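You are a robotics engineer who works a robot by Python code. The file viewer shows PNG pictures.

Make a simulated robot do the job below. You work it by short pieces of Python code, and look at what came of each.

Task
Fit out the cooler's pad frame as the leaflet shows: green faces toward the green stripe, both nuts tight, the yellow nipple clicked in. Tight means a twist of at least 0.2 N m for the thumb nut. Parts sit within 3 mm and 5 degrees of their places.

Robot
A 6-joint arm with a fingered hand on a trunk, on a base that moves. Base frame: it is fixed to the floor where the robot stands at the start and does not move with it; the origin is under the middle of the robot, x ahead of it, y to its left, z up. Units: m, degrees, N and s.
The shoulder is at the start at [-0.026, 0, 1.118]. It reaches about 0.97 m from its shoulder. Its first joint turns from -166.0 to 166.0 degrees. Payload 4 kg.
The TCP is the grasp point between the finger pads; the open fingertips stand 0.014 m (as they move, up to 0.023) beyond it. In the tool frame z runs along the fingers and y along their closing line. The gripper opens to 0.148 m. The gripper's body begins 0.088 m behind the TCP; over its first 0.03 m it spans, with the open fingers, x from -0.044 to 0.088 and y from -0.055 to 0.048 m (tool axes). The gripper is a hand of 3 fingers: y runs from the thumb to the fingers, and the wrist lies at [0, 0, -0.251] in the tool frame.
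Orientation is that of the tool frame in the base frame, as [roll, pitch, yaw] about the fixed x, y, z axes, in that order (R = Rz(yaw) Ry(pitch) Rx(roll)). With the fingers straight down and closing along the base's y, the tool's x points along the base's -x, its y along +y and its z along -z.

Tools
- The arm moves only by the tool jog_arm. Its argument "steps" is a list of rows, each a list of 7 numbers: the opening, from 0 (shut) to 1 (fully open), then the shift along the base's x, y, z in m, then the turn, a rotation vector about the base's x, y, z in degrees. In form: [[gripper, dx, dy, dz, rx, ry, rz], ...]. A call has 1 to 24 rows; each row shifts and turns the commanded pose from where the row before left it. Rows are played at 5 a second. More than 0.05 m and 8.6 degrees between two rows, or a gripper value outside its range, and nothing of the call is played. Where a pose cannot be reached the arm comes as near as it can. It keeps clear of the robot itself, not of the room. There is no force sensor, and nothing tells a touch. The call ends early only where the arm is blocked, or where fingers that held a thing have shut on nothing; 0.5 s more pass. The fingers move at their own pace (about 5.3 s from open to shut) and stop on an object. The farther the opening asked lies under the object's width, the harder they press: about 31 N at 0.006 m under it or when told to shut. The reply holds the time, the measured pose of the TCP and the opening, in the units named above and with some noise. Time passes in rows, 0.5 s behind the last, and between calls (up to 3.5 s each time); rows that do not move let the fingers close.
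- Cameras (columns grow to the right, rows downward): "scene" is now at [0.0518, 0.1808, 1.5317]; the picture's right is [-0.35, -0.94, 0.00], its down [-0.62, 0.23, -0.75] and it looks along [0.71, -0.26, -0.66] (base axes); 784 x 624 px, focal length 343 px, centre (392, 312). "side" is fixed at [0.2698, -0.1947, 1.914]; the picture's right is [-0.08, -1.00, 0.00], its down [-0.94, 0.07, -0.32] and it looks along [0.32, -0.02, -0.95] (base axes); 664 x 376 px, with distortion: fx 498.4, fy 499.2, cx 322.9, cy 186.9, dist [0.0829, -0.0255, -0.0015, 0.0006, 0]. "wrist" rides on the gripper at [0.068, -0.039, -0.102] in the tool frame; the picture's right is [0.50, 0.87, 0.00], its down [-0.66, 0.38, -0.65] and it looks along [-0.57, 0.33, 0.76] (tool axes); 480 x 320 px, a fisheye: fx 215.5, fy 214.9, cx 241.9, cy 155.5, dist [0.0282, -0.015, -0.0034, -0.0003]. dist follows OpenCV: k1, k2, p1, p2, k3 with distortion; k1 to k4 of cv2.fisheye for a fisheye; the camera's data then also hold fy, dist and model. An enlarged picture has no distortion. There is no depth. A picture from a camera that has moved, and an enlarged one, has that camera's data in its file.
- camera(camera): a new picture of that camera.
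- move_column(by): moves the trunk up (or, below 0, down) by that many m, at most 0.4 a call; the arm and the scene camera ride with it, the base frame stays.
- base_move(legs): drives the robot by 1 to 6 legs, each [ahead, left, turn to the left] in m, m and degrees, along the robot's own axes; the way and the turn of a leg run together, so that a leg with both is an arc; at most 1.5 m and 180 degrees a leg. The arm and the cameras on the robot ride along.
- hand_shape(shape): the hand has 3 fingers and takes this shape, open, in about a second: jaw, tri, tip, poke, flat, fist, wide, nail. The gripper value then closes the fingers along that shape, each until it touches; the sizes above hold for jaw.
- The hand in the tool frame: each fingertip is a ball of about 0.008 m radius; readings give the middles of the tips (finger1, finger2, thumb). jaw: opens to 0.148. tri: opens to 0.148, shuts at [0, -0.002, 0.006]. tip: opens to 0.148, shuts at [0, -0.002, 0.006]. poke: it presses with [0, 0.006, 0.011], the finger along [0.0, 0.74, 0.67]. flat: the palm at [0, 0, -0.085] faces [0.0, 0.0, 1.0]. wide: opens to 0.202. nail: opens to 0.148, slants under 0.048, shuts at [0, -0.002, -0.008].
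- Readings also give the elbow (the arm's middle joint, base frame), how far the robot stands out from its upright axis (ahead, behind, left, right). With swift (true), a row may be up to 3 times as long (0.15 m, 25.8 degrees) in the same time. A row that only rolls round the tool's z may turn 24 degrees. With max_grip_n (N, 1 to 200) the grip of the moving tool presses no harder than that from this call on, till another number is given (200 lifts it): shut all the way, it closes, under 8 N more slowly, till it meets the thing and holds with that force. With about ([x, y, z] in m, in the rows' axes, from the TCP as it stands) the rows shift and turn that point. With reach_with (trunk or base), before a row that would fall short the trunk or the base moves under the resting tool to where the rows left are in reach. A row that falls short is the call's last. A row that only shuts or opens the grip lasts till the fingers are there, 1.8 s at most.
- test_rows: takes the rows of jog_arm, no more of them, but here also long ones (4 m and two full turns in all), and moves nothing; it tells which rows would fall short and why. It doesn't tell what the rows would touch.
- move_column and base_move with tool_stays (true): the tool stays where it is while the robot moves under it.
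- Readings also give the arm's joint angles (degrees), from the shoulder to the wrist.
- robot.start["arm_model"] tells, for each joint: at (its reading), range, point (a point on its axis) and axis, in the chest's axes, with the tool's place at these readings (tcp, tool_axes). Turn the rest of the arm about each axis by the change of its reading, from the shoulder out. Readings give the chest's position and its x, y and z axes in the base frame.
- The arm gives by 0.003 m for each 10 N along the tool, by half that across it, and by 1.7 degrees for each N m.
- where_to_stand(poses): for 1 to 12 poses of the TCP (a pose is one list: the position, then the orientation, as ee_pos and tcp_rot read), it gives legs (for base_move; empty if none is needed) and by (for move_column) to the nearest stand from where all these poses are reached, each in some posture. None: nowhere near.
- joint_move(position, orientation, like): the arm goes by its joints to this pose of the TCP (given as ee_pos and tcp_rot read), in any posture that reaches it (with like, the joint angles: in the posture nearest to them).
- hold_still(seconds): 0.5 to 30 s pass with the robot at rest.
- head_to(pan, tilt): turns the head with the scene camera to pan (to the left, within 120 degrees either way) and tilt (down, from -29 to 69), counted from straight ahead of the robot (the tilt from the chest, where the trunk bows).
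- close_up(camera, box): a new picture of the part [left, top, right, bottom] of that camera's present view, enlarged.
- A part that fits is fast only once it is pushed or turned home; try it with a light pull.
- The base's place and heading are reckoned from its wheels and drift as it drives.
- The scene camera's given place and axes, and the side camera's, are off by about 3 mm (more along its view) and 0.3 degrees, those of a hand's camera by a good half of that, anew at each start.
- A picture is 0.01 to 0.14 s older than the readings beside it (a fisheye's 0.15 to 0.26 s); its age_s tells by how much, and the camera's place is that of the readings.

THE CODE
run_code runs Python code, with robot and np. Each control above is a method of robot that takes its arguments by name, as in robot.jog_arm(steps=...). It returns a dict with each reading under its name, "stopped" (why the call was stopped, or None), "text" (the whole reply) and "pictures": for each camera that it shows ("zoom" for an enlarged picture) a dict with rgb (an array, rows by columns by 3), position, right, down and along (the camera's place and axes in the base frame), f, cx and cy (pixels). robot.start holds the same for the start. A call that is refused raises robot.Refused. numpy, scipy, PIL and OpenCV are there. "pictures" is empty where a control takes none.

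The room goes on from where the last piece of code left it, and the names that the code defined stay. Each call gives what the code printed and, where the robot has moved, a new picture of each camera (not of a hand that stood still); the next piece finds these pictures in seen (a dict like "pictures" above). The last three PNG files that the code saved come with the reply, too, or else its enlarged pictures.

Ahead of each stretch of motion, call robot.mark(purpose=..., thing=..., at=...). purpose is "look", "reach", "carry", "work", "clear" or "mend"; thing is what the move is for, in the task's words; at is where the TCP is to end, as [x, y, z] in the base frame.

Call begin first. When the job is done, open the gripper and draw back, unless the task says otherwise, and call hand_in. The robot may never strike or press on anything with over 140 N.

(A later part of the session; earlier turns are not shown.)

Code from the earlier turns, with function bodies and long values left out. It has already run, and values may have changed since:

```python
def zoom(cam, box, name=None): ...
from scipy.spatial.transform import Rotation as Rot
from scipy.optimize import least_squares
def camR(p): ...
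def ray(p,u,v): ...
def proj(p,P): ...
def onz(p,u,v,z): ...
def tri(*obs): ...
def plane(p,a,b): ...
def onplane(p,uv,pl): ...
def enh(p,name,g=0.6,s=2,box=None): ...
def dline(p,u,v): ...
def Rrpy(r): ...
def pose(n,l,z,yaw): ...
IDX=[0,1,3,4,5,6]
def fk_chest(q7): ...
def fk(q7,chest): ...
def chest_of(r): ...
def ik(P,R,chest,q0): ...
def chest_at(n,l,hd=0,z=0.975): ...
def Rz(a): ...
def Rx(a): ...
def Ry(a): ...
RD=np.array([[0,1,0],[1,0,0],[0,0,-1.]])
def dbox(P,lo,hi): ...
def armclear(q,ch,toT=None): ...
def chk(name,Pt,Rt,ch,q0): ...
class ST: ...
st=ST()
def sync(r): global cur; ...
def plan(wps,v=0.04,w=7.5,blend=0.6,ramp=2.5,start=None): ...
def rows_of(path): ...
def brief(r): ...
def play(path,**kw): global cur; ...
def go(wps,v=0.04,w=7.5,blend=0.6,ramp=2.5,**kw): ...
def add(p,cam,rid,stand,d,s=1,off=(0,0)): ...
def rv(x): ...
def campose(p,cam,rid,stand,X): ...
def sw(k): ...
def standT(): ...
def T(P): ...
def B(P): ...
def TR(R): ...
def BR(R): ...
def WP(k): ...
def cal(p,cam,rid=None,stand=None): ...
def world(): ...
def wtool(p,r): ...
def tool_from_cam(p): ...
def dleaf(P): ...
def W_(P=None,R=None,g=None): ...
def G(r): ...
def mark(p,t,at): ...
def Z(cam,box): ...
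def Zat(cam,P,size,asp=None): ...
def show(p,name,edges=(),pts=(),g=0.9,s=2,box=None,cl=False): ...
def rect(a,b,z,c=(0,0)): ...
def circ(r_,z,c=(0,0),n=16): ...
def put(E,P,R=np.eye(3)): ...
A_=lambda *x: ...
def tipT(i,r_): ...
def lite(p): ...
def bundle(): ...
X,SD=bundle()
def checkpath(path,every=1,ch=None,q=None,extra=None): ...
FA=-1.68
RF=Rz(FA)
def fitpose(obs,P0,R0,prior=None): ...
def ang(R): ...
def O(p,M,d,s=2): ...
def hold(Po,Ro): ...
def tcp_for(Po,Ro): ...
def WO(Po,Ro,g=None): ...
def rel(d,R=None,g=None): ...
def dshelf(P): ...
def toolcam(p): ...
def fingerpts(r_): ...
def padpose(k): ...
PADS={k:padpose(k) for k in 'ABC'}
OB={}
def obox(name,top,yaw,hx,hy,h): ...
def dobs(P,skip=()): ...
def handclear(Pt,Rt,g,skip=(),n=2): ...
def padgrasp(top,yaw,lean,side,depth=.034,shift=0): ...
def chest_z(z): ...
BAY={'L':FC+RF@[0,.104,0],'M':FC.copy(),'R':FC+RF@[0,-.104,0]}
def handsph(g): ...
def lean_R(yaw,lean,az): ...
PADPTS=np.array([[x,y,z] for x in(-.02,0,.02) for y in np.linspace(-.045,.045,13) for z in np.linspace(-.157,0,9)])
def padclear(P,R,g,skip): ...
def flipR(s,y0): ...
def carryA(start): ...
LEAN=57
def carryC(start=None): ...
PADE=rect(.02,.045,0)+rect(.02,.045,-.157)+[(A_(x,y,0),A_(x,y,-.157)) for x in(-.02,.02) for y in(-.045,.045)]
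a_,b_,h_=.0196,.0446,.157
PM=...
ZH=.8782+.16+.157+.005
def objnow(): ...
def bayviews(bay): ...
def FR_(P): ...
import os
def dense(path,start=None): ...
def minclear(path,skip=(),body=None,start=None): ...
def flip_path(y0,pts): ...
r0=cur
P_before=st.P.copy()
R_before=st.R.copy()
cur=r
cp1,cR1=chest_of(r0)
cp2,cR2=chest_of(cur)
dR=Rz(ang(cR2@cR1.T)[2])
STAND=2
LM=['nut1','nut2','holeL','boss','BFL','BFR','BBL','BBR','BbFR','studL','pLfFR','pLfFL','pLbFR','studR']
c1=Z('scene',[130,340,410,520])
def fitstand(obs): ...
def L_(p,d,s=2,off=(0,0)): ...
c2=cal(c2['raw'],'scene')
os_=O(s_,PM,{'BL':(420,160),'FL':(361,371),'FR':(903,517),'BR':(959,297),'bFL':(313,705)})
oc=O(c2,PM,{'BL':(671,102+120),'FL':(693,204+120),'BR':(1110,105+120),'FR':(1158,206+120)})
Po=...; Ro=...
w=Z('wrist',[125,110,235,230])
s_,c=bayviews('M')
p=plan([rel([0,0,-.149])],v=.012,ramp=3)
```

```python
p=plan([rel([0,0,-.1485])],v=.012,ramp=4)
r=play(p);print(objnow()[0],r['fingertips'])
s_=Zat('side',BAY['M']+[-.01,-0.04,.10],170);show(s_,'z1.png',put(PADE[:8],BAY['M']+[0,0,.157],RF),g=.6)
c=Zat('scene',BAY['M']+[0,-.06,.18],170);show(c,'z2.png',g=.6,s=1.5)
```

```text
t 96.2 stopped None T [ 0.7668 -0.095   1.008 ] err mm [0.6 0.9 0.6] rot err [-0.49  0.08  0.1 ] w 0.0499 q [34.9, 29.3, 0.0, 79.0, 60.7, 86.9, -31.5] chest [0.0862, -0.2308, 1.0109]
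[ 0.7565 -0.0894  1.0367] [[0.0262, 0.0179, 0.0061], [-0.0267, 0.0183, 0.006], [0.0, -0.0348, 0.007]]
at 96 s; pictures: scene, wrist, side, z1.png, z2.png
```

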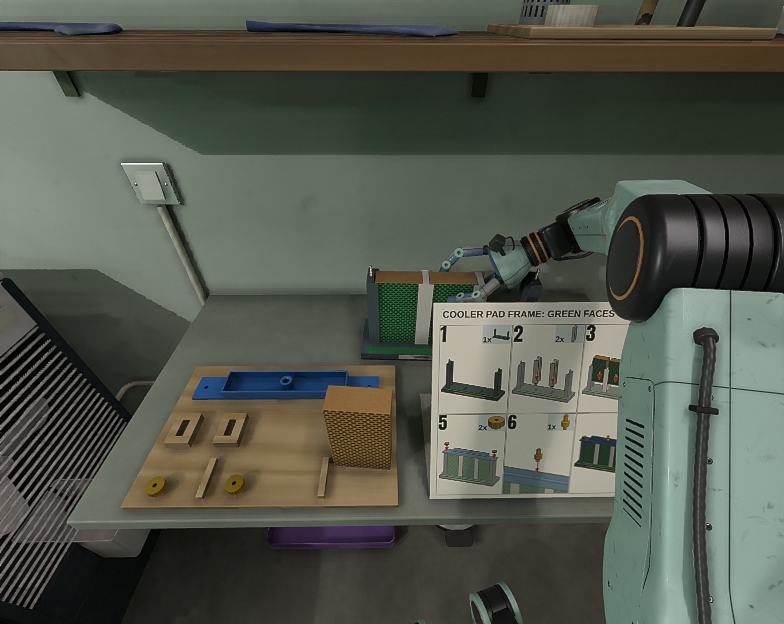

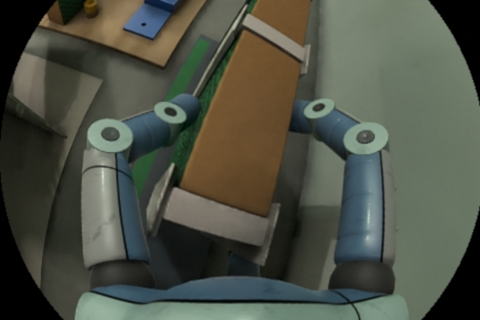

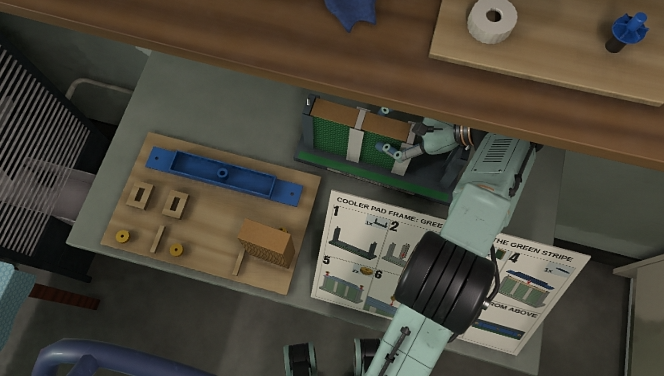

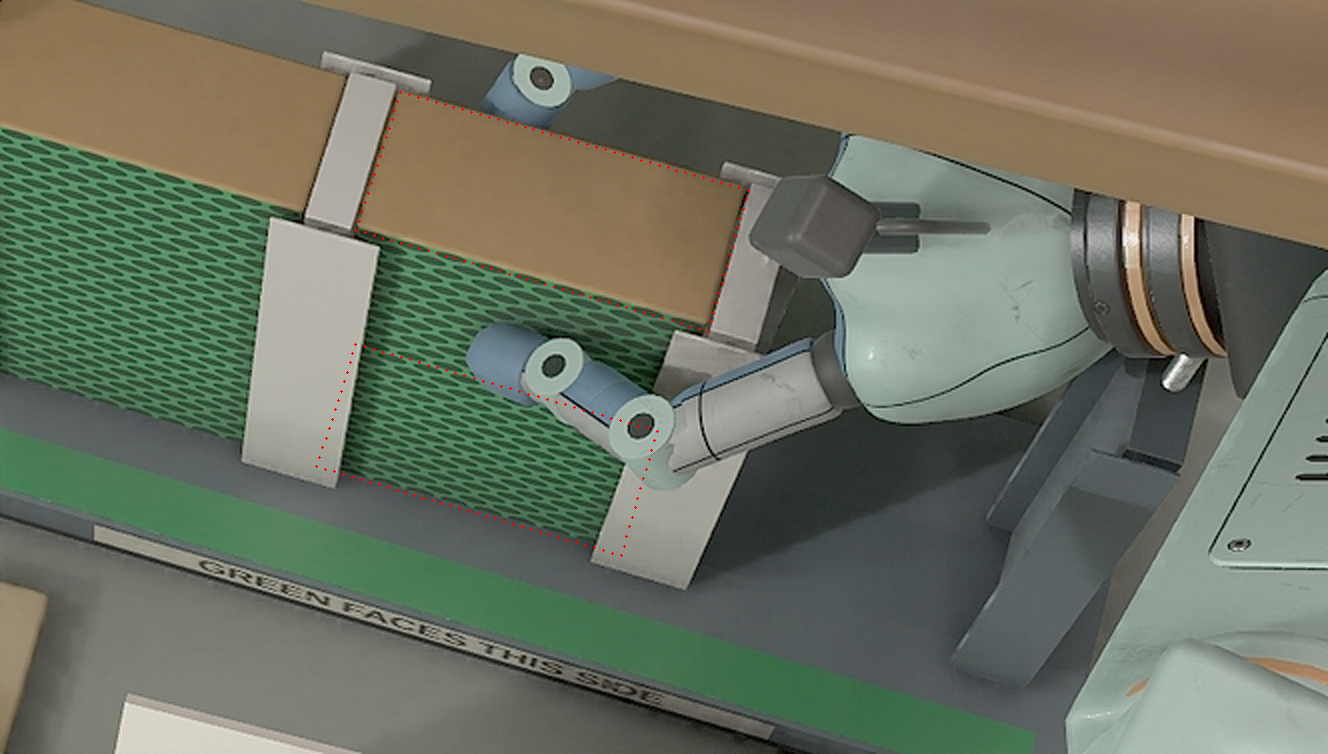

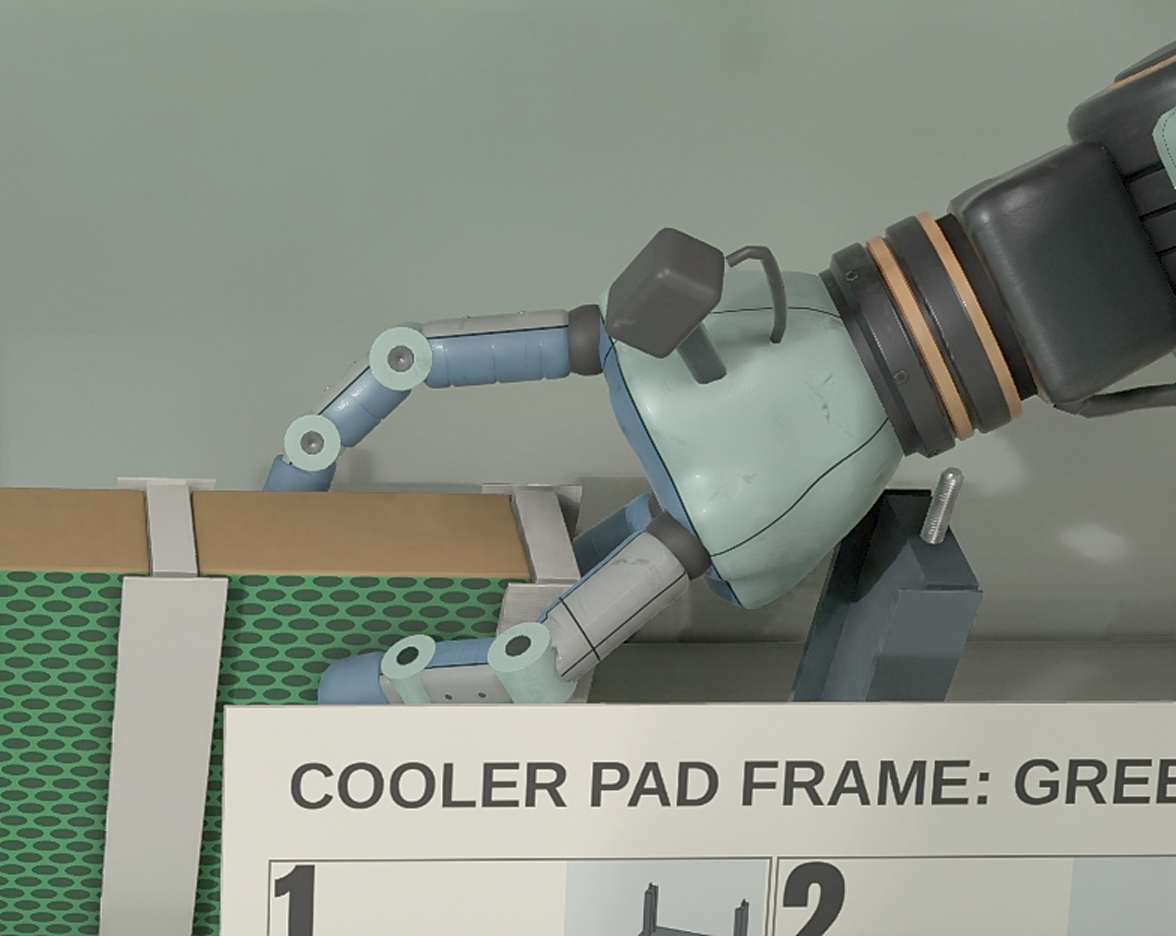

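```python
obox('A',BAY['M']+[0,0,.157],FA,.02,.045,.157)
def turnR(yaw,lean=LEAN): return Rz(yaw)@Rx(lean)@RD      # yaw 0: wrist right; -90: wrist toward me; -180: wrist left
def through(path,q0,j5a,j5b,ch=None):
    """bend the lean a little so that joint 5 runs smoothly while joint 6 passes zero"""
    ch=ch or chest_of(cur);q=np.array(q0,float);out=[];Q=[];prev=q.copy()
    for P,R,g in path:
        guess=2*q-prev;prev=q.copy();ay=R[:,1]
        def f(x):
            qq=guess.copy();qq[IDX]=x;p,r_,_,_=fk(qq,ch);e=Rot.from_matrix(r_@R.T).as_rotvec();el=e@ay
            wgt=np.exp(-(guess[5]/38)**2)*1.0
            return np.r_[(p-P)*100,(e-el*ay)*30,el,np.radians(qq[4]-(j5a+j5b*qq[5]))*wgt]
        q=guess.copy();q[IDX]=least_squares(f,guess[IDX],method='lm').x
        p,r_,_,_=fk(q,ch);out.append((P,r_ if abs(q[5])<95 else R,g));Q.append(np.r_[q[IDX],ang(r_@R.T)@ay])
    return out,np.array(Q)
g0=T(st.P);yB=PADS['B'][1]
gP,gR=padgrasp(*PADS['B'],LEAN,1,.033,.002)
s0=(st.P,st.R,G(.047))
pB=plan([W_(g0+[.001,0,.088],None,G(.05)),W_([.70,.01,1.12],turnR(-18)),W_([.645,.09,1.115],turnR(-50)),W_([.58,.11,1.10],turnR(-95),G(.056)),W_([.50,.092,1.095],turnR(-150),G(.058)),W_(gP+[-.004,.006,.078],turnR(-171)),W_(gP+[-.002,.002,.03],turnR(-179.5),G(.054)),W_(gP,gR,G(.049))],v=.032,w=8,blend=.45,start=s0,ramp=3)
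pB2,Q=through(pB,cur['joint angles'],90,-.25)
for (P,R,g),q in zip(pB2,Q):
    q7=np.insert(q[:6],2,0);print(T(P).round(3),q.round(0),[float(x) for x in armclear(q7,chest_of(cur))],handclear(T(P),TR(R),g,n=1))
minclear(pB2,start=s0);print(max(np.linalg.norm(r_[4:]) for r_ in rows_of(pB2)))
```

```text
[ 0.766 -0.096  1.013] [ 35.  29.  79.  61.  87. -31.   0.] [0.082, 0.092, 0.06] divR/f10:6
[ 0.766 -0.096  1.029] [ 35.  28.  78.  61.  88. -30.   0.] [0.076, 0.086, 0.068] divR/f10:6
[ 0.767 -0.096  1.055] [ 35.  27.  75.  61.  90. -27.   0.] [0.066, 0.075, 0.083] divR/f10:7
[ 0.766 -0.094  1.085] [ 36.  25.  73.  61.  92. -23.   0.] [0.053, 0.062, 0.1] divR/f10:9
[ 0.755 -0.077  1.099] [ 35.  21.  78.  62.  89. -21.   0.] [0.044, 0.054, 0.108] A/f10:17
[ 0.739 -0.051  1.106] [ 32.  15.  86.  64.  83. -20.   0.] [0.042, 0.053, 0.108] A/f10:23
[ 0.722 -0.025  1.112] [ 30.   9.  93.  65.  77. -19.   0.] [0.045, 0.056, 0.102] divL/f10:26
[0.706 0.    1.117] [ 26.   4. 100.  67.  70. -16.   0.] [0.05, 0.062, 0.092] divL/f10:33
[0.692 0.022 1.119] [ 22.  -2. 107.  69.  61. -13.   0.] [0.062, 0.076, 0.08] leaf/f22:41
[0.678 0.042 1.118] [ 17.  -7. 114.  72.  50.  -9.   0.] [0.076, 0.101, 0.072] leaf/side:34
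[0.665 0.061 1.117] [ 10. -12. 120.  77.  36.  -6.   1.] [0.098, 0.132, 0.075] leaf/lobe:18
[0.651 0.08  1.116] [  1. -16. 125.  83.  21.  -6.   3.] [0.125, 0.163, 0.092] leaf/lobe:12
[0.639 0.091 1.114] [ -8. -18. 127.  88.   6.  -4.   3.] [0.147, 0.185, 0.116] leaf/lobe:30
[0.628 0.095 1.111] [-17. -19. 128.  93.  -9.  -1.   2.] [0.166, 0.202, 0.14] leaf/lobe:50
[0.616 0.099 1.108] [-25. -18. 128.  97. -24.   2.   1.] [0.182, 0.214, 0.164] leaf/f12:60
[0.605 0.102 1.106] [-32. -16. 126. 100. -37.   7.   0.] [0.195, 0.222, 0.188] B/f12:57
[0.594 0.106 1.103] [-39. -13. 124. 102. -49.  12.  -0.] [0.208, 0.231, 0.211] B/f11:47
[0.583 0.109 1.101] [-43.  -9. 121. 104. -59.  18.  -0.] [0.22, 0.239, 0.235] B/f11:36
[0.571 0.108 1.099] [-47.  -6. 118. 107. -68.  22.   0.] [0.228, 0.245, 0.256] B/f11:27
[0.56  0.105 1.099] [-49.  -3. 115. 111. -76.  26.   0.] [0.232, 0.248, 0.271] B/f10:23
[0.548 0.103 1.098] [-50.   1. 111. 114. -83.  30.   0.] [0.234, 0.25, 0.281] B/f10:19
[0.537 0.1   1.097] [-51.   4. 107. 118. -90.  33.   0.] [0.233, 0.25, 0.286] B/f10:18
[0.526 0.098 1.097] [-51.   7. 103. 122. -96.  37.   0.] [0.229, 0.248, 0.288] B/f10:17
[0.514 0.095 1.096] [ -51.   10.   99.  126. -101.   41.    0.] [0.225, 0.245, 0.287] B/f10:16
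[0.503 0.093 1.095] [ -50.   12.   95.  130. -106.   45.    0.] [0.218, 0.241, 0.283] B/f10:15
[0.494 0.089 1.089] [ -48.   15.   93.  134. -110.   49.    0.] [0.21, 0.237, 0.276] B/f10:13
[0.485 0.085 1.08 ] [ -46.   17.   90.  138. -113.   54.    0.] [0.197, 0.234, 0.265] B/f10:14
[0.478 0.081 1.067] [ -44.   19.   89.  143. -114.   59.    0.] [0.187, 0.232, 0.252] B/f10:17
[0.478 0.078 1.039] [ -42.   22.   89.  146. -113.   63.    0.] [0.19, 0.235, 0.234] B/f10:14
[0.479 0.076 1.014] [ -40.   24.   89.  149. -111.   67.    0.] [0.189, 0.237, 0.219] B/f10:9
[0.48  0.075 0.998] [ -38.   26.   89.  150. -110.   69.    0.] [0.189, 0.238, 0.21] B/f10:6
[0.48  0.075 0.994] [ -38.   26.   89.  151. -110.   69.    0.] [0.188, 0.238, 0.208] B/f10:6
min clear [((0.0055, 31), 'B'), ((0.0056, 0), 'divR'), ((0.0059, 0), 'A'), ((0.0075, 0), 'studR')]
7.929227373716678
at 96 s; pictures: none, as the robot has not moved
```

```python
pB=plan([W_(g0+[.001,0,.088],None,G(.05)),W_([.705,.015,1.125],turnR(-18)),W_([.65,.10,1.122],turnR(-50)),W_([.58,.115,1.10],turnR(-95),G(.056)),W_([.50,.092,1.094],turnR(-148),G(.058)),W_(gP+[-.004,.004,.076],turnR(-168)),W_(gP+[-.002,.001,.03],turnR(-178),G(.055)),W_(gP,gR,G(.049))],v=.032,w=8,blend=.45,start=s0,ramp=3)
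pB2,Q=through(pB,cur['joint angles'],90,-.25);print(Q[8:16].round(0),Q[:,4].min(),len(pB2))
minclear(pB2,start=s0)
print(robot.test_rows(steps=rows_of(pB2)[:24])['text'])
print(robot.test_rows(steps=rows_of(pB2[3:20]+pB2[21::2]+[pB2[-1]]))['text'])
```

```text
[[ 21.  -2. 106.  69.  60. -11.   0.]
 [ 15.  -7. 113.  72.  48.  -7.   0.]
 [  8. -12. 119.  77.  34.  -5.   2.]
 [ -2. -15. 124.  84.  18.  -5.   4.]
 [-11. -17. 126.  89.   2.  -3.   3.]
 [-20. -18. 127.  94. -13.  -0.   2.]
 [-28. -17. 126.  98. -27.   3.   1.]
 [-35. -14. 124. 101. -40.   8.   0.]] -112.52341053686985 31
min clear [((0.0055, 30), 'B'), ((0.0056, 0), 'divR'), ((0.0059, 0), 'A'), ((0.0075, 0), 'studR')]
every row is in reach
fingertips at the last pose, as now bent (base frame): [[0.498, -0.11, 1.113], [0.49, -0.083, 1.069], [0.545, -0.083, 1.091]]
every row is in reach
fingertips at the last pose, as now bent (base frame): [[0.454, -0.106, 1.013], [0.466, -0.08, 0.968], [0.507, -0.116, 0.99]]
at 96 s; pictures: scene, wrist, side
```

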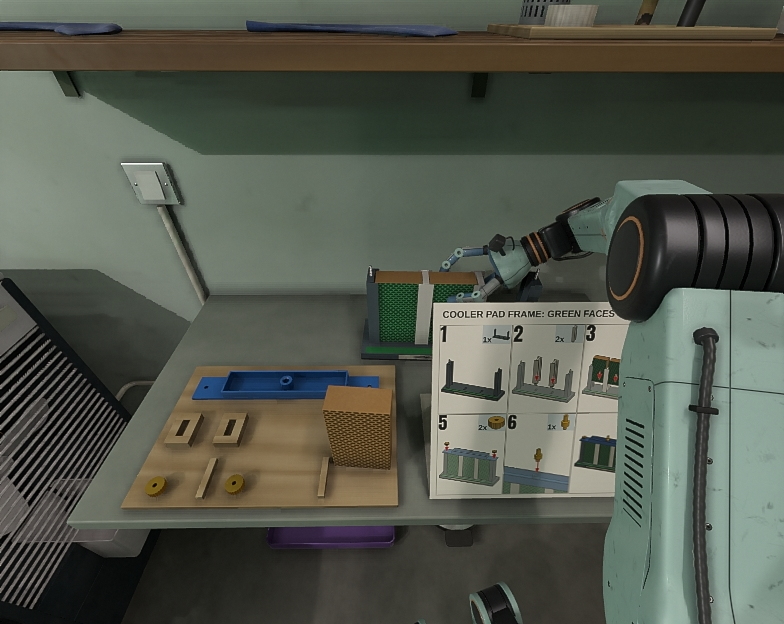

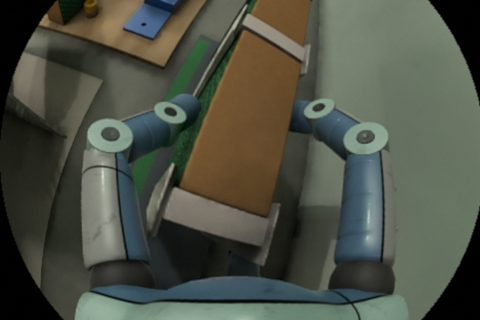

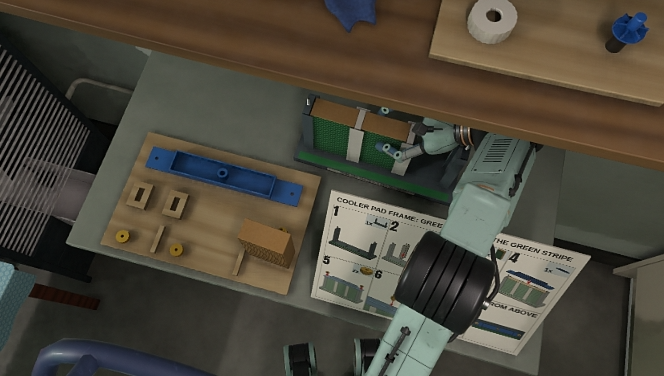

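```python
mark('clear','front-left pad',g0+[0,0,.088])
r=play([(st.P+[0,0,-.001],st.R,st.g),(st.P+[0,0,-.001],st.R,G(.047))])
mark('reach','last pad',gP)
r=play(pB2[:22]);print(Q[21].round(0))
assert abs(np.array(r['joint angles'])[IDX]-Q[21][:6]).max()<4
r=play(pB2[22:])
w=Z('wrist',[130,20,350,240]);show(w,'z1.png',put(PADE[:4],PADS['B'][0],Rz(yB)))
s_=Zat('side',gP+[0,.0,.0],130);show(s_,'z2.png',put(PADE[:4],PADS['B'][0],Rz(yB)),g=.7)
```

```text
t 97.6 stopped None T [ 0.7652 -0.0945  1.0069] err mm [-1.1  1.4  0.5] rot err [-0.49  0.08 -0.  ] w 0.078 q [34.9, 29.4, 0.0, 79.0, 60.7, 86.9, -31.5] chest [0.0863, -0.2308, 1.0109]
t 102.9 stopped None T [0.5315 0.1018 1.0959] err mm [ 0.4  0.9 -0.4] rot err [ 0.42 -0.07  0.3 ] w 0.0966 q [-51.2, 4.9, 0.0, 105.7, 119.3, -91.8, 35.1] chest [0.0863, -0.2309, 1.0109]
[-51.   5. 105. 119. -92.  35.   0.]
t 105.2 stopped None T [0.4799 0.0742 0.994 ] err mm [-0.3 -0.5  0.3] rot err [ 0.27 -0.4   0.12] w 0.0789 q [-38.0, 25.6, 0.0, 89.0, 150.7, -109.9, 69.5] chest [0.0864, -0.2308, 1.0109]
at 105 s; pictures: scene, wrist, side, z1.png, z2.png
```

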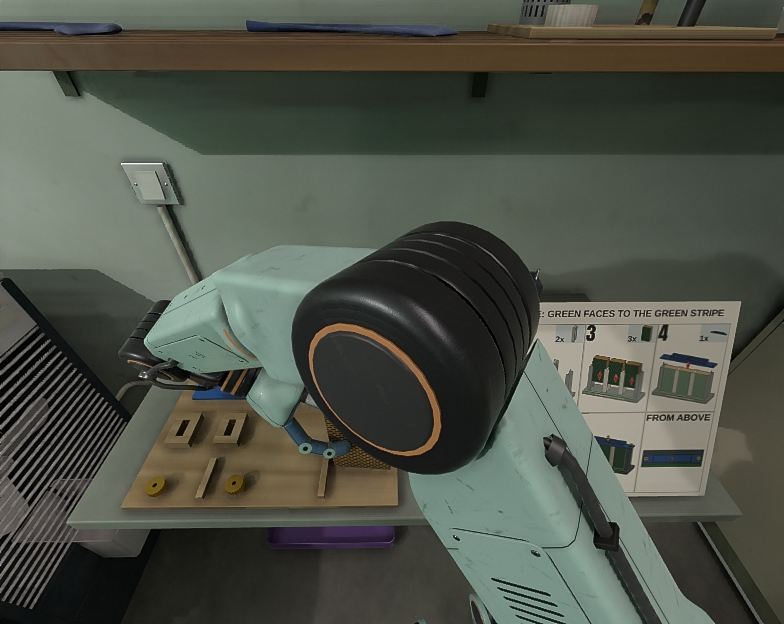

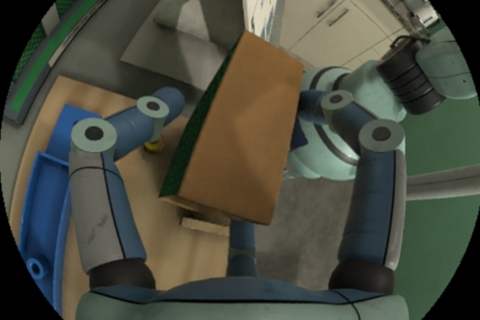

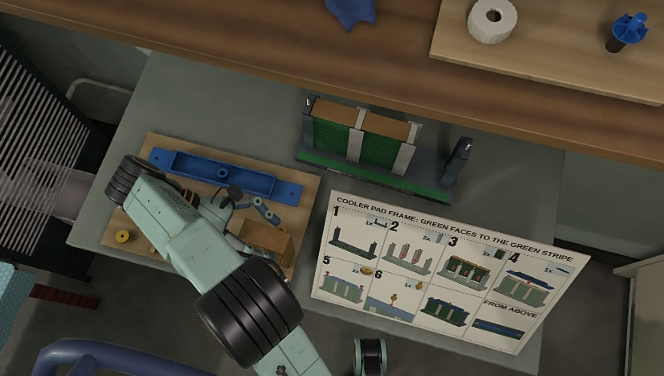

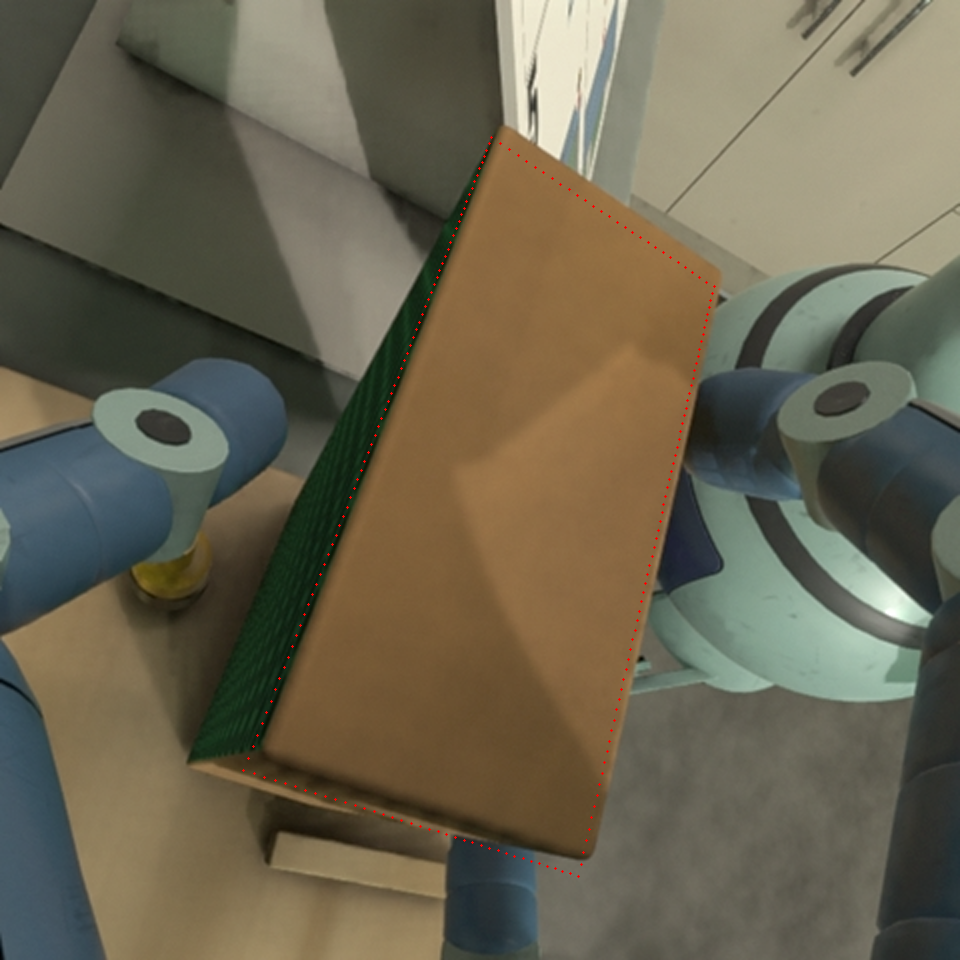

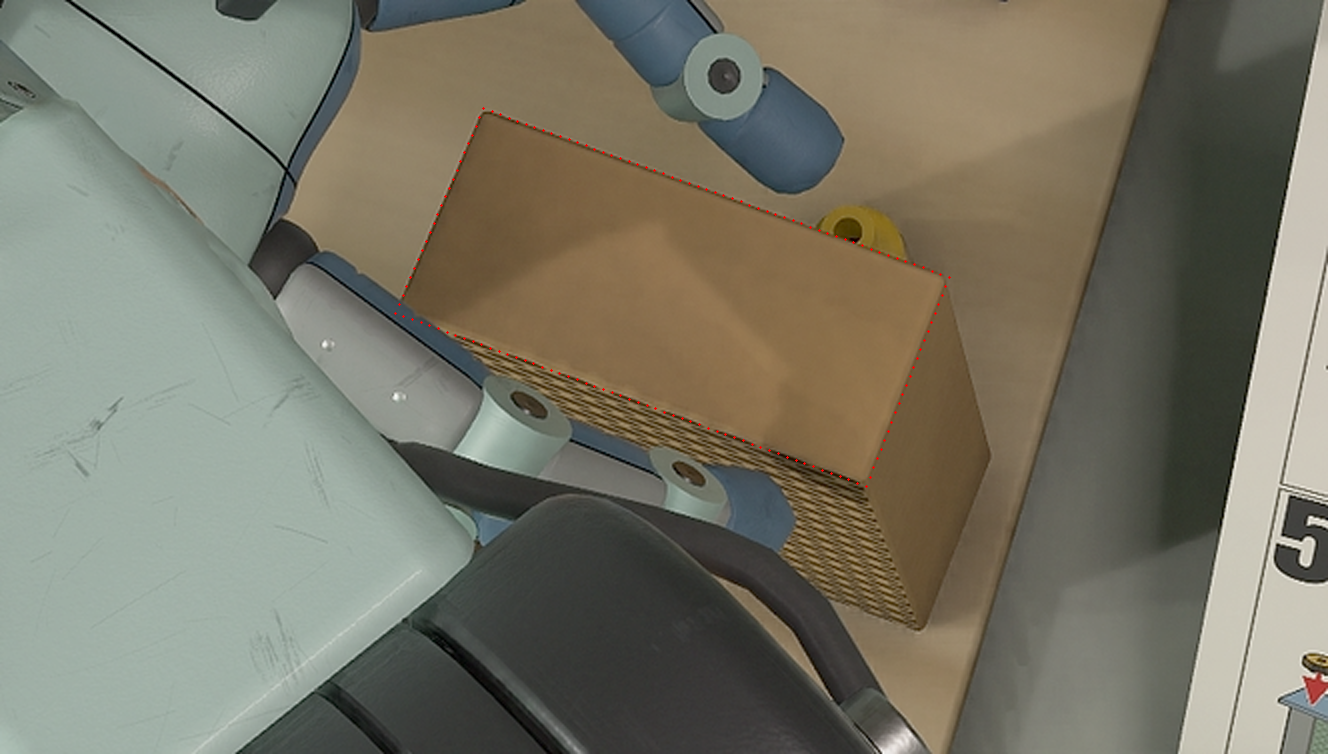

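```python
P,R,_=W_(gP+[-.0005,0,0],gR)
r=play([(P,R,G(.041)),(P,R,G(.0335))],max_grip_n=14);print(r['fingertips'])
hold(PADS['B'][0],Rz(yB-180));OB.pop('B')
print('nipple top',onz(s_,848/2,229/2,.92))
obox('nipple',[.552,.058,.925],0,.014,.014,.055)
pB=plan([W_(gP+[-.001,.001,.028],turnR(-179)),W_(gP+[-.002,.006,.076],turnR(-167)),W_([.50,.095,1.098],turnR(-146)),W_([.58,.118,1.105],turnR(-95)),W_([.65,.105,1.122],turnR(-50)),W_([.685,.03,1.128],turnR(-14)),W_([.684,-.06,1.128],turnR(FA)),W_([.680,-.197,1.13])],v=.03,w=7,blend=.45,ramp=3)
pB2,Q=through(pB,cur['joint angles'],90,-.25)
for (P,R,g),q in zip(pB2,Q):
    q7=np.insert(q[:6],2,0);print(T(P).round(3),q.round(0),[float(x) for x in armclear(q7,chest_of(cur))],padclear(T(P),TR(R),G(.036),()))
minclear(pB2,body=PADPTS,skip=('tray','table'));print(max(np.linalg.norm(r_[4:]) for r_ in rows_of(pB2)))
print(robot.test_rows(steps=rows_of(pB2[1:14:2]+pB2[14:26]+pB2[27::2]))['text'])
```

```text
t 106.9 stopped None T [0.4808 0.0749 0.9946] err mm [1.1 0.3 0.9] rot err [ 0.27 -0.4   0.22] w 0.0493 q [-38.1, 25.7, 0.0, 88.9, 150.7, -109.9, 69.4] chest [0.0863, -0.2308, 1.0109]
[[0.0167, 0.0164, 0.0031], [-0.0181, 0.0153, 0.0031], [-0.0004, -0.0346, 0.0057]]
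nipple top [0.5321 0.0617 0.92  ]
[0.48  0.075 0.999] [ -39.   25.   89.  150. -110.   68.    0.] [0.189, 0.238, 0.211] pad-tray:5 nipple/f20:66
[0.479 0.076 1.014] [ -40.   24.   89.  148. -111.   66.    0.] [0.191, 0.237, 0.22] pad-tray:20 nipple/f20:81
[0.479 0.077 1.039] [ -42.   21.   90.  145. -112.   63.    0.] [0.195, 0.237, 0.237] pad-nipple:26 leaf/f20:94
[0.479 0.081 1.064] [ -45.   18.   91.  141. -112.   58.    0.] [0.197, 0.237, 0.256] pad-nipple:25 leaf/f20:103
[0.485 0.085 1.078] [ -47.   16.   92.  137. -111.   53.    0.] [0.207, 0.239, 0.269] pad-nipple:31 leaf/f00:105
[0.492 0.09  1.088] [ -49.   14.   94.  133. -109.   49.    0.] [0.217, 0.242, 0.279] pad-nipple:39 leaf/f00:105
[0.5   0.094 1.096] [ -51.   12.   96.  129. -106.   44.    0.] [0.223, 0.244, 0.287] pad-nipple:47 leaf/f00:105
[0.51  0.098 1.099] [ -51.   10.   99.  126. -102.   41.    0.] [0.227, 0.247, 0.291] pad-nipple:50 leaf/f00:102
[0.521 0.101 1.1  ] [-52.   7. 102. 122. -97.  37.   0.] [0.231, 0.25, 0.292] pad-nipple:51 leaf/f00:100
[0.532 0.104 1.101] [-52.   5. 106. 119. -92.  34.   0.] [0.233, 0.251, 0.291] pad-nipple:52 leaf/f00:99
[0.543 0.107 1.102] [-51.   2. 109. 115. -86.  30.   0.] [0.234, 0.251, 0.287] pad-nipple:54 leaf/f00:101
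[0.554 0.111 1.103] [-50.  -1. 112. 112. -80.  27.   0.] [0.232, 0.249, 0.28] pad-nipple:58 leaf/f01:102
[0.565 0.114 1.104] [-49.  -4. 115. 109. -73.  23.   0.] [0.228, 0.246, 0.269] pad-nipple:62 leaf/f01:105
[0.576 0.117 1.105] [-46.  -7. 118. 106. -65.  19.   0.] [0.222, 0.24, 0.253] pad-nipple:66 leaf/f01:109
[0.587 0.117 1.107] [-43. -10. 120. 104. -57.  15.  -0.] [0.213, 0.234, 0.233] pad-nipple:67 leaf/f12:107
[0.598 0.115 1.109] [-38. -13. 123. 102. -47.  10.   0.] [0.201, 0.226, 0.211] pad-nipple:66 leaf/f12:95
[0.609 0.113 1.112] [-33. -15. 124. 100. -36.   5.   0.] [0.189, 0.217, 0.189] pad-nipple:66 leaf/f12:85
[0.62  0.111 1.115] [-26. -17. 126.  97. -25.   2.   2.] [0.176, 0.209, 0.166] pad-nipple:69 leaf/f12:76
[0.631 0.109 1.117] [-19. -17. 126.  93. -12.  -1.   3.] [0.162, 0.197, 0.142] pad-postL:74 leaf/lobe:63
[0.642 0.106 1.12 ] [-12. -17. 126.  90.   1.  -3.   3.] [0.145, 0.183, 0.119] pad-postL:70 leaf/lobe:47
[0.651 0.101 1.122] [ -4. -16. 124.  86.  15.  -5.   4.] [0.127, 0.165, 0.099] pad-postL:66 leaf/lobe:33
[0.658 0.087 1.123] [  4. -14. 121.  80.  28.  -6.   3.] [0.107, 0.144, 0.084] pad-postL:57 leaf/lobe:23
[0.665 0.072 1.125] [ 10. -11. 117.  74.  41.  -5.   1.] [0.083, 0.117, 0.079] pad-postL:48 leaf/lobe:29
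[0.672 0.058 1.126] [ 15.  -7. 112.  71.  52.  -8.   0.] [0.066, 0.092, 0.08] pad-postL:40 leaf/side:39
[0.679 0.043 1.127] [ 20.  -3. 106.  68.  62. -12.   0.] [0.058, 0.071, 0.086] pad-postL:33 leaf/f22:50
[0.684 0.025 1.128] [ 23.   1. 101.  66.  70. -15.   0.] [0.047, 0.058, 0.095] pad-postL:31 leaf/f22:42
[ 0.685 -0.003  1.128] [ 28.   4.  97.  65.  78. -18.   0.] [0.041, 0.052, 0.103] pad-postL:35 leaf/f22:35
[ 0.684 -0.033  1.128] [ 32.   7.  94.  63.  85. -21.   0.] [0.037, 0.047, 0.109] pad-divL:38 leaf/f22:36
[ 0.684 -0.063  1.128] [ 35.  10.  90.  61.  91. -24.   0.] [0.034, 0.044, 0.115] pad-divL:38 leaf/f21:37
[ 0.683 -0.093  1.128] [ 39.  12.  88.  60.  95. -26.   0.] [0.034, 0.043, 0.116] pad-divL:39 leaf/f21:37
[ 0.682 -0.123  1.129] [ 42.  13.  87.  59.  98. -27.   0.] [0.034, 0.044, 0.116] pad-divR:39 leaf/f21:36
[ 0.681 -0.153  1.129] [ 46.  15.  84.  59. 101. -29.   0.] [0.035, 0.044, 0.116] pad-divR:39 leaf/f21:35
[ 0.681 -0.178  1.13 ] [ 48.  17.  82.  58. 103. -30.   0.] [0.036, 0.045, 0.116] pad-divR:39 leaf/f21:35
[ 0.68  -0.192  1.13 ] [ 50.  18.  81.  58. 105. -30.   0.] [0.036, 0.045, 0.116] pad-divR:39 leaf/f21:35
[ 0.68  -0.197  1.13 ] [ 50.  18.  80.  58. 105. -31.   0.] [0.036, 0.045, 0.116] pad-postR:39 leaf/f21:35
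min clear [((0.0228, 22), 'leaf'), ((0.0236, 3), 'held-nipple'), ((0.0314, 25), 'held-postL'), ((0.0359, 26), 'held-C')]
7.254625325437431
every row is in reach
fingertips at the last pose, as now bent (base frame): [[0.593, -0.411, 1.143], [0.585, -0.428, 1.114], [0.543, -0.398, 1.128]]
at 107 s; pictures: scene, wrist, side
```

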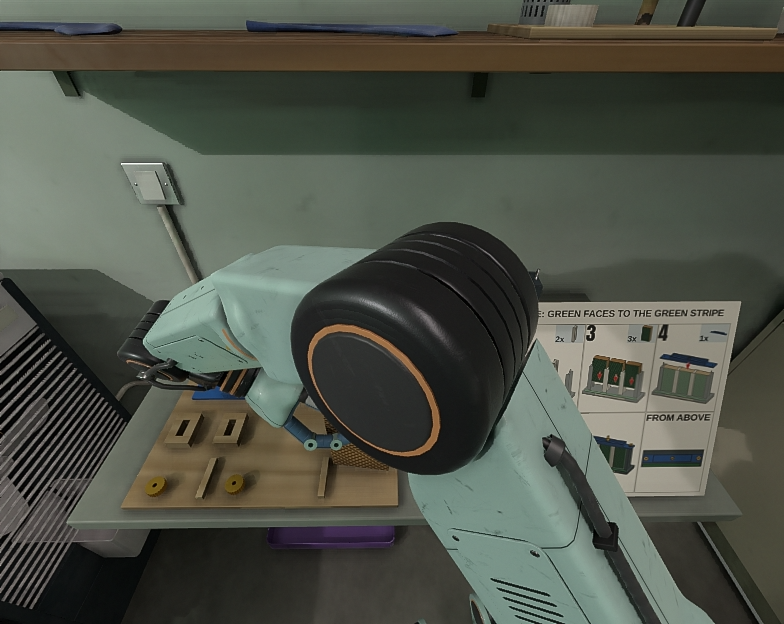

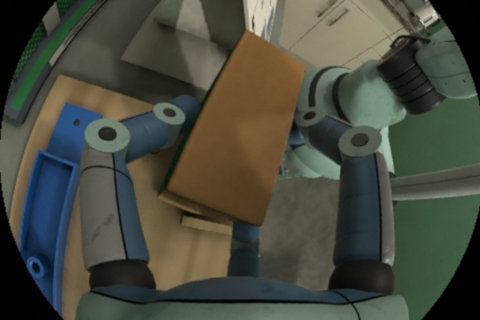

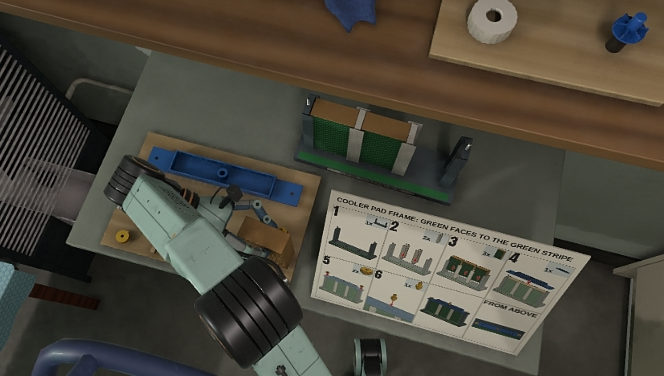

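```python
obox('nipple',[.534,.061,.925],0,.012,.012,.055)
minclear(pB2,body=PADPTS,skip=('tray','table'))
mark('carry','last pad',[.762,-.197,1.003])
r=play(pB2[:24]);assert abs(np.array(r['joint angles'])[IDX]-Q[23][:6]).max()<4
r=play(pB2[24:]);print(r['fingertips'])
c=Zat('scene',objnow()[0]+[0,0,-.05],170);show(c,'z1.png',put(PADE[:4],*objnow()),g=.7,s=1.5)
s_=Zat('side',objnow()[0]+[0,0,-.06],130);show(s_,'z2.png',put(PADE[:8],*objnow()),g=.7)
w=Z('wrist',[130,20,350,240]);show(w,'z3.png',g=.8)
```

```text
min clear [((0.0093, 3), 'held-nipple'), ((0.0228, 22), 'leaf'), ((0.0314, 25), 'held-postL'), ((0.0359, 26), 'held-C')]
t 112.2 stopped None T [0.6721 0.0596 1.1267] err mm [0.1 1.8 0.9] rot err [-0.25  0.07  0.25] w 0.0506 q [15.5, -7.1, 0.0, 111.3, 69.9, 51.7, -7.6] chest [0.0862, -0.2307, 1.0109]
t 114.9 stopped None T [ 0.6786 -0.1967  1.1304] err mm [-1.4  0.3  0.4] rot err [-0.1   0.    0.05] w 0.0505 q [50.3, 18.1, 0.0, 80.3, 57.3, 105.1, -30.5] chest [0.0863, -0.2308, 1.0109]
[[0.025, 0.0176, 0.0063], [-0.0258, 0.0172, 0.0059], [-0.0009, -0.0359, 0.0067]]
at 115 s; pictures: scene, wrist, side, z1.png, z2.png, z3.png
```

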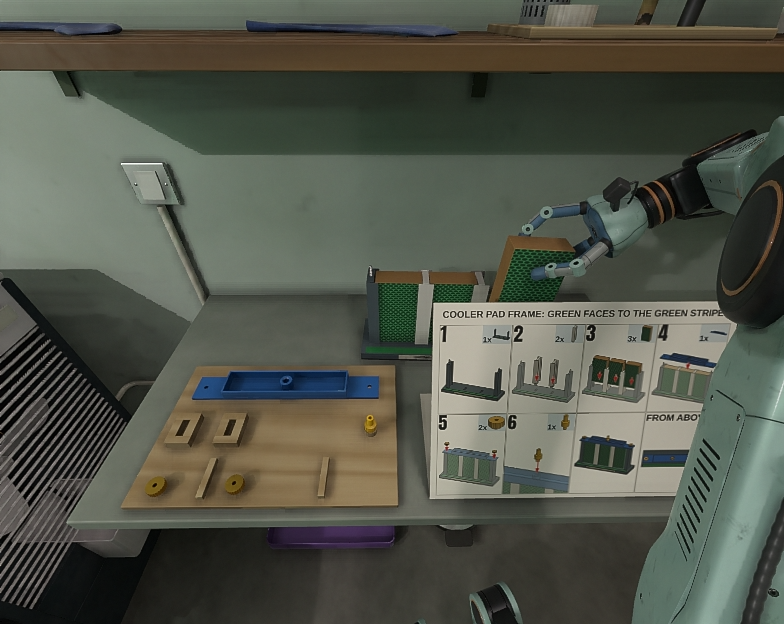

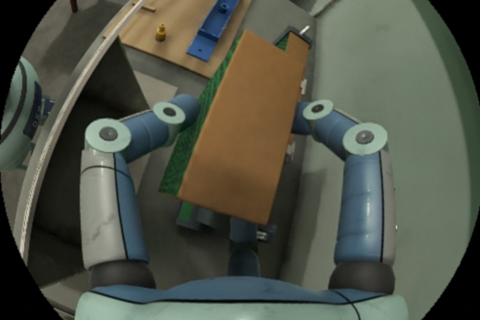

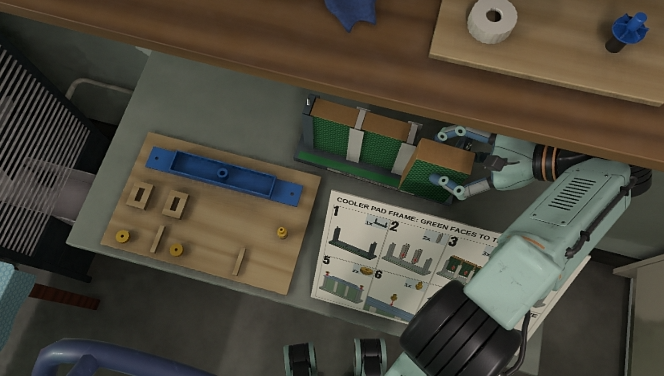

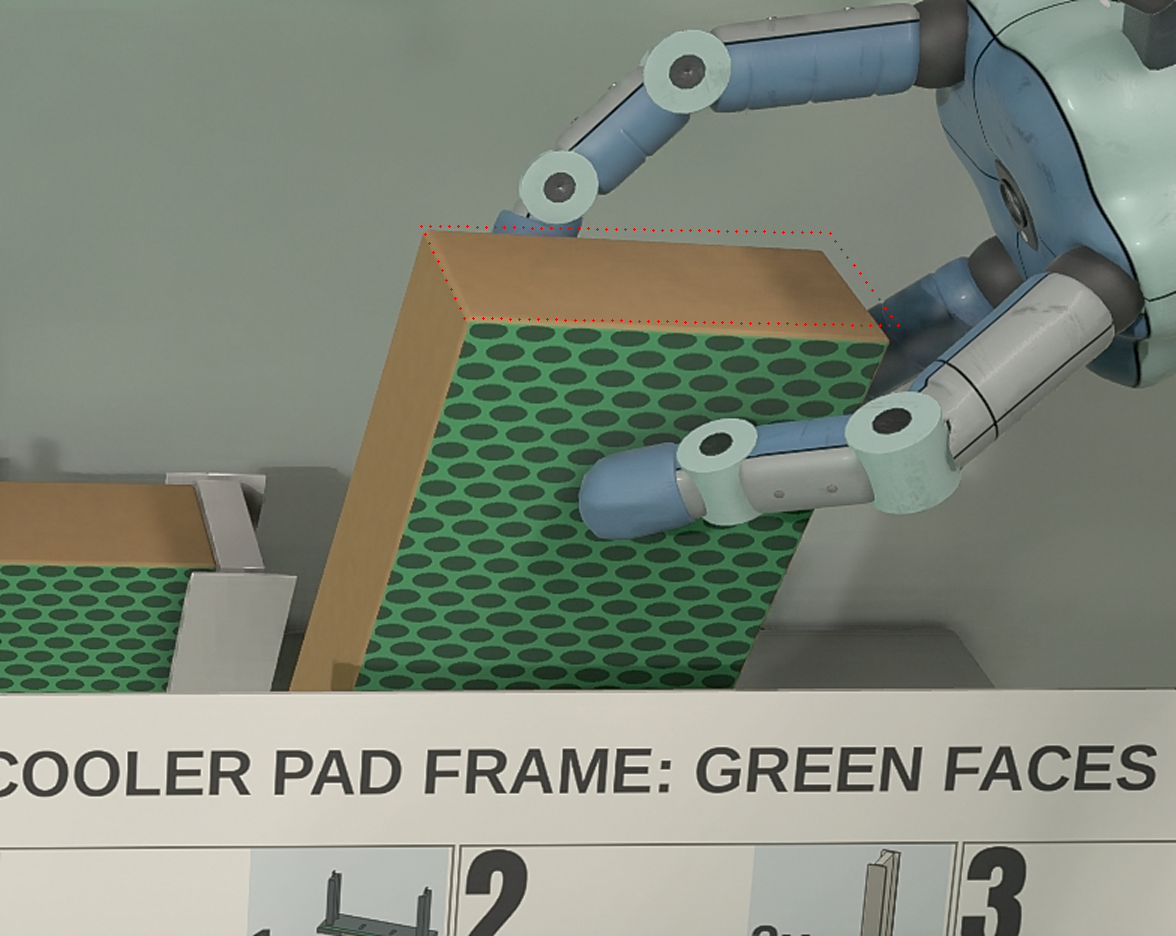

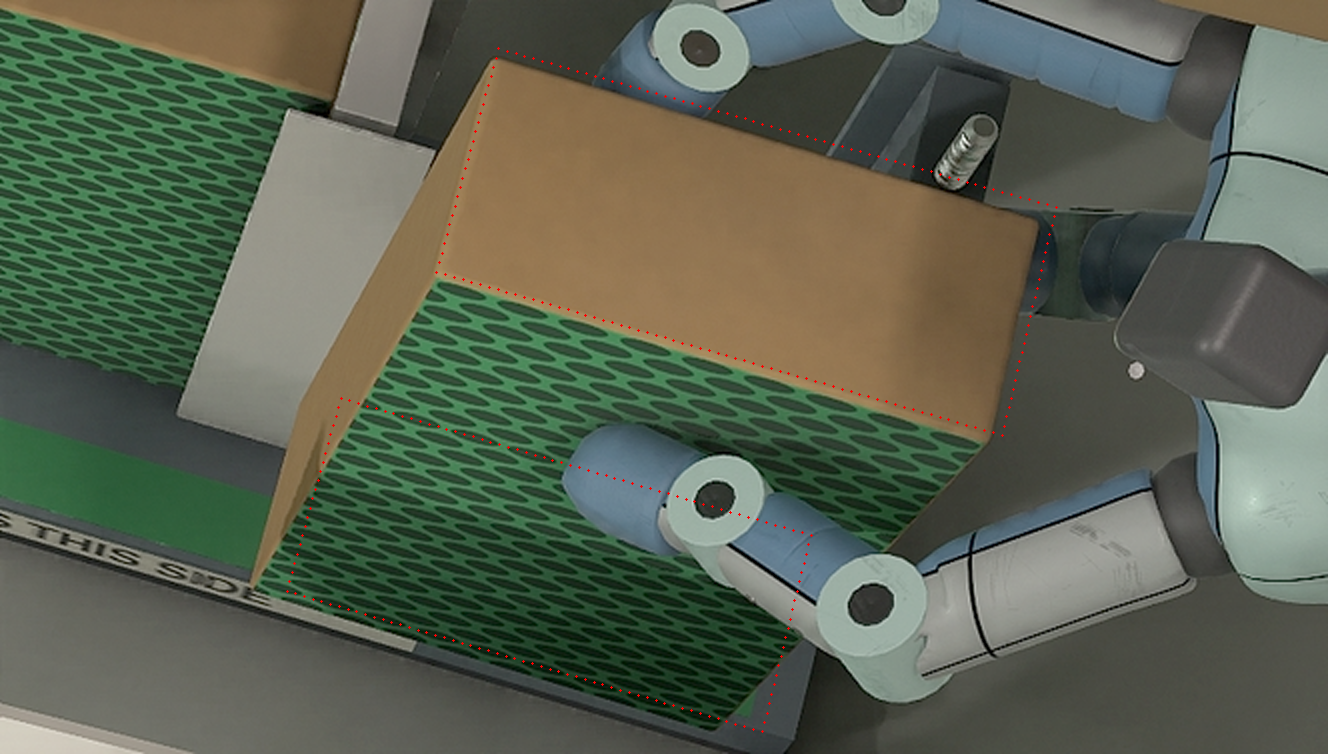

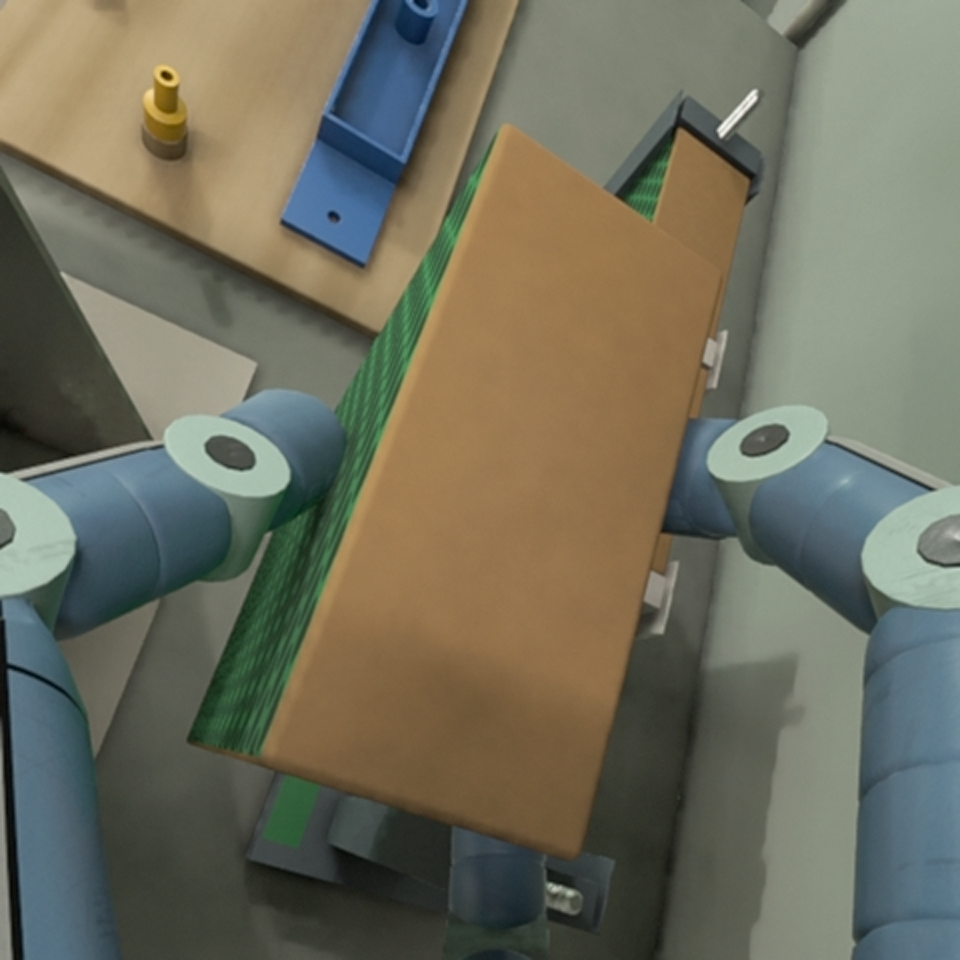

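```python
ow=O(w,PM,{'FL':(503,121),'BL':(723,269),'BR':(578,861),'FR':(262,763),'bFR':(187,742)})
os_=O(s_,PM,{'BL':(494,56),'FL':(434,275),'FR':(988,442),'BR':(1038,219),'bFL':(249,590),'bFR':(717,732),'bBL':(299,407)})
oc=O(c,PM,{'BL':(424,230),'FL':(467,320),'BR':(824,251),'FR':(890,341)},1.5)
for ob in(ow,os_,os_+oc,ow+os_+oc):
    Po,Ro=fitpose(ob,*objnow());print(Po,ang(Ro),Po+Ro@[0,0,-h_])
Po,Ro=fitpose(os_+oc,*objnow());hold(Po,Ro)
p=plan([WO([.70,BAY['R'][1]-.003,1.2025],RF@Rx(2.5)),WO([.735,BAY['R'][1]-.002,1.2005],RF@Rx(1.2)),WO([*BAY['R'][:2],ZH-.002],RF)],v=.016,ramp=2,blend=.35)
checkpath(p,1,extra=lambda P,R,g:padclear(P,R,G(.036),()))
minclear(p,body=PADPTS);print(robot.test_rows(steps=rows_of(p))['text'])
```

```text
res mm [0.2 0.3 0.2 0.1 0. ]
[ 0.6705 -0.1942  1.1622] [ 2.47  0.54 -0.76] [ 0.6691 -0.1875  1.0053]
res mm [0.3 0.1 0.2 0.  0.4 0.4 0.7]
[ 0.6704 -0.1941  1.1597] [ 2.37  0.63 -1.16] [ 0.6688 -0.1876  1.0029]
res mm [0.3 0.4 0.4 0.5 0.4 0.4 0.8 0.4 0.3 0.7 0.2]
[ 0.6695 -0.1942  1.1612] [ 2.46  0.5  -1.21] [ 0.6682 -0.1875  1.0044]
res mm [0.8 1.1 0.9 0.9 0.7 0.1 0.5 0.8 0.6 0.2 0.2 1.  0.6 0.5 1.1 0.6]
[ 0.67   -0.1943  1.1613] [ 2.5   0.55 -0.94] [ 0.6686 -0.1874  1.0044]
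res mm [0.3 0.4 0.4 0.5 0.4 0.4 0.8 0.4 0.3 0.7 0.2]
0 [ 0.682 -0.197  1.133] [ 50.  18.  79.  58. 105. -30.] ok [0.034, 0.043, 0.119] hand 0.06 pad-postR:38 leaf/f21:38
1 [ 0.689 -0.198  1.142] [ 50.  19.  77.  58. 106. -28.] ok [0.027, 0.036, 0.127] hand 0.071 pad-postR:31 leaf/f21:48
2 [ 0.698 -0.199  1.154] [ 50.  20.  73.  59. 107. -26.] ok [0.019, 0.027, 0.137] hand 0.072 pad-postR:22 studR/f11:60
3 [ 0.707 -0.199  1.166] [ 50.  21.  69.  60. 108. -23.] ok [0.012, 0.019, 0.145] hand 0.06 pad-postR:13 shelf/j6:60
4 [ 0.719 -0.2    1.171] [ 49.  23.  65.  61. 109. -21.] ok [0.009, 0.016, 0.148] hand 0.055 pad-postR:5 shelf/j6:55
5 [ 0.734 -0.199  1.17 ] [ 48.  26.  60.  61. 109. -19.] ok [0.011, 0.017, 0.146] hand 0.055 pad-postR:5 shelf/j6:54
6 [ 0.749 -0.199  1.169] [ 47.  28.  55.  61. 109. -16.] ok [0.01, 0.02, 0.142] hand 0.056 pad-postR:4 shelf/j6:53
7 [ 0.76  -0.198  1.168] [ 47.  30.  51.  61. 109. -14.] ok [0.009, 0.023, 0.137] hand 0.057 pad-postR:3 shelf/j6:52
8 [ 0.764 -0.198  1.167] [ 46.  31.  50.  61. 109. -14.] ok [0.008, 0.023, 0.135] hand 0.057 pad-divR:3 shelf/j6:52
min clear [((0.003, 8), 'held-divR'), ((0.003, 8), 'held-postR'), ((0.0047, 8), 'held-studR'), ((0.0152, 8), 'held-A')]
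every row is in reach
fingertips at the last pose, as now bent (base frame): [[0.673, -0.438, 1.185], [0.663, -0.466, 1.144], [0.619, -0.432, 1.164]]
at 115 s; pictures: scene, wrist, side
```

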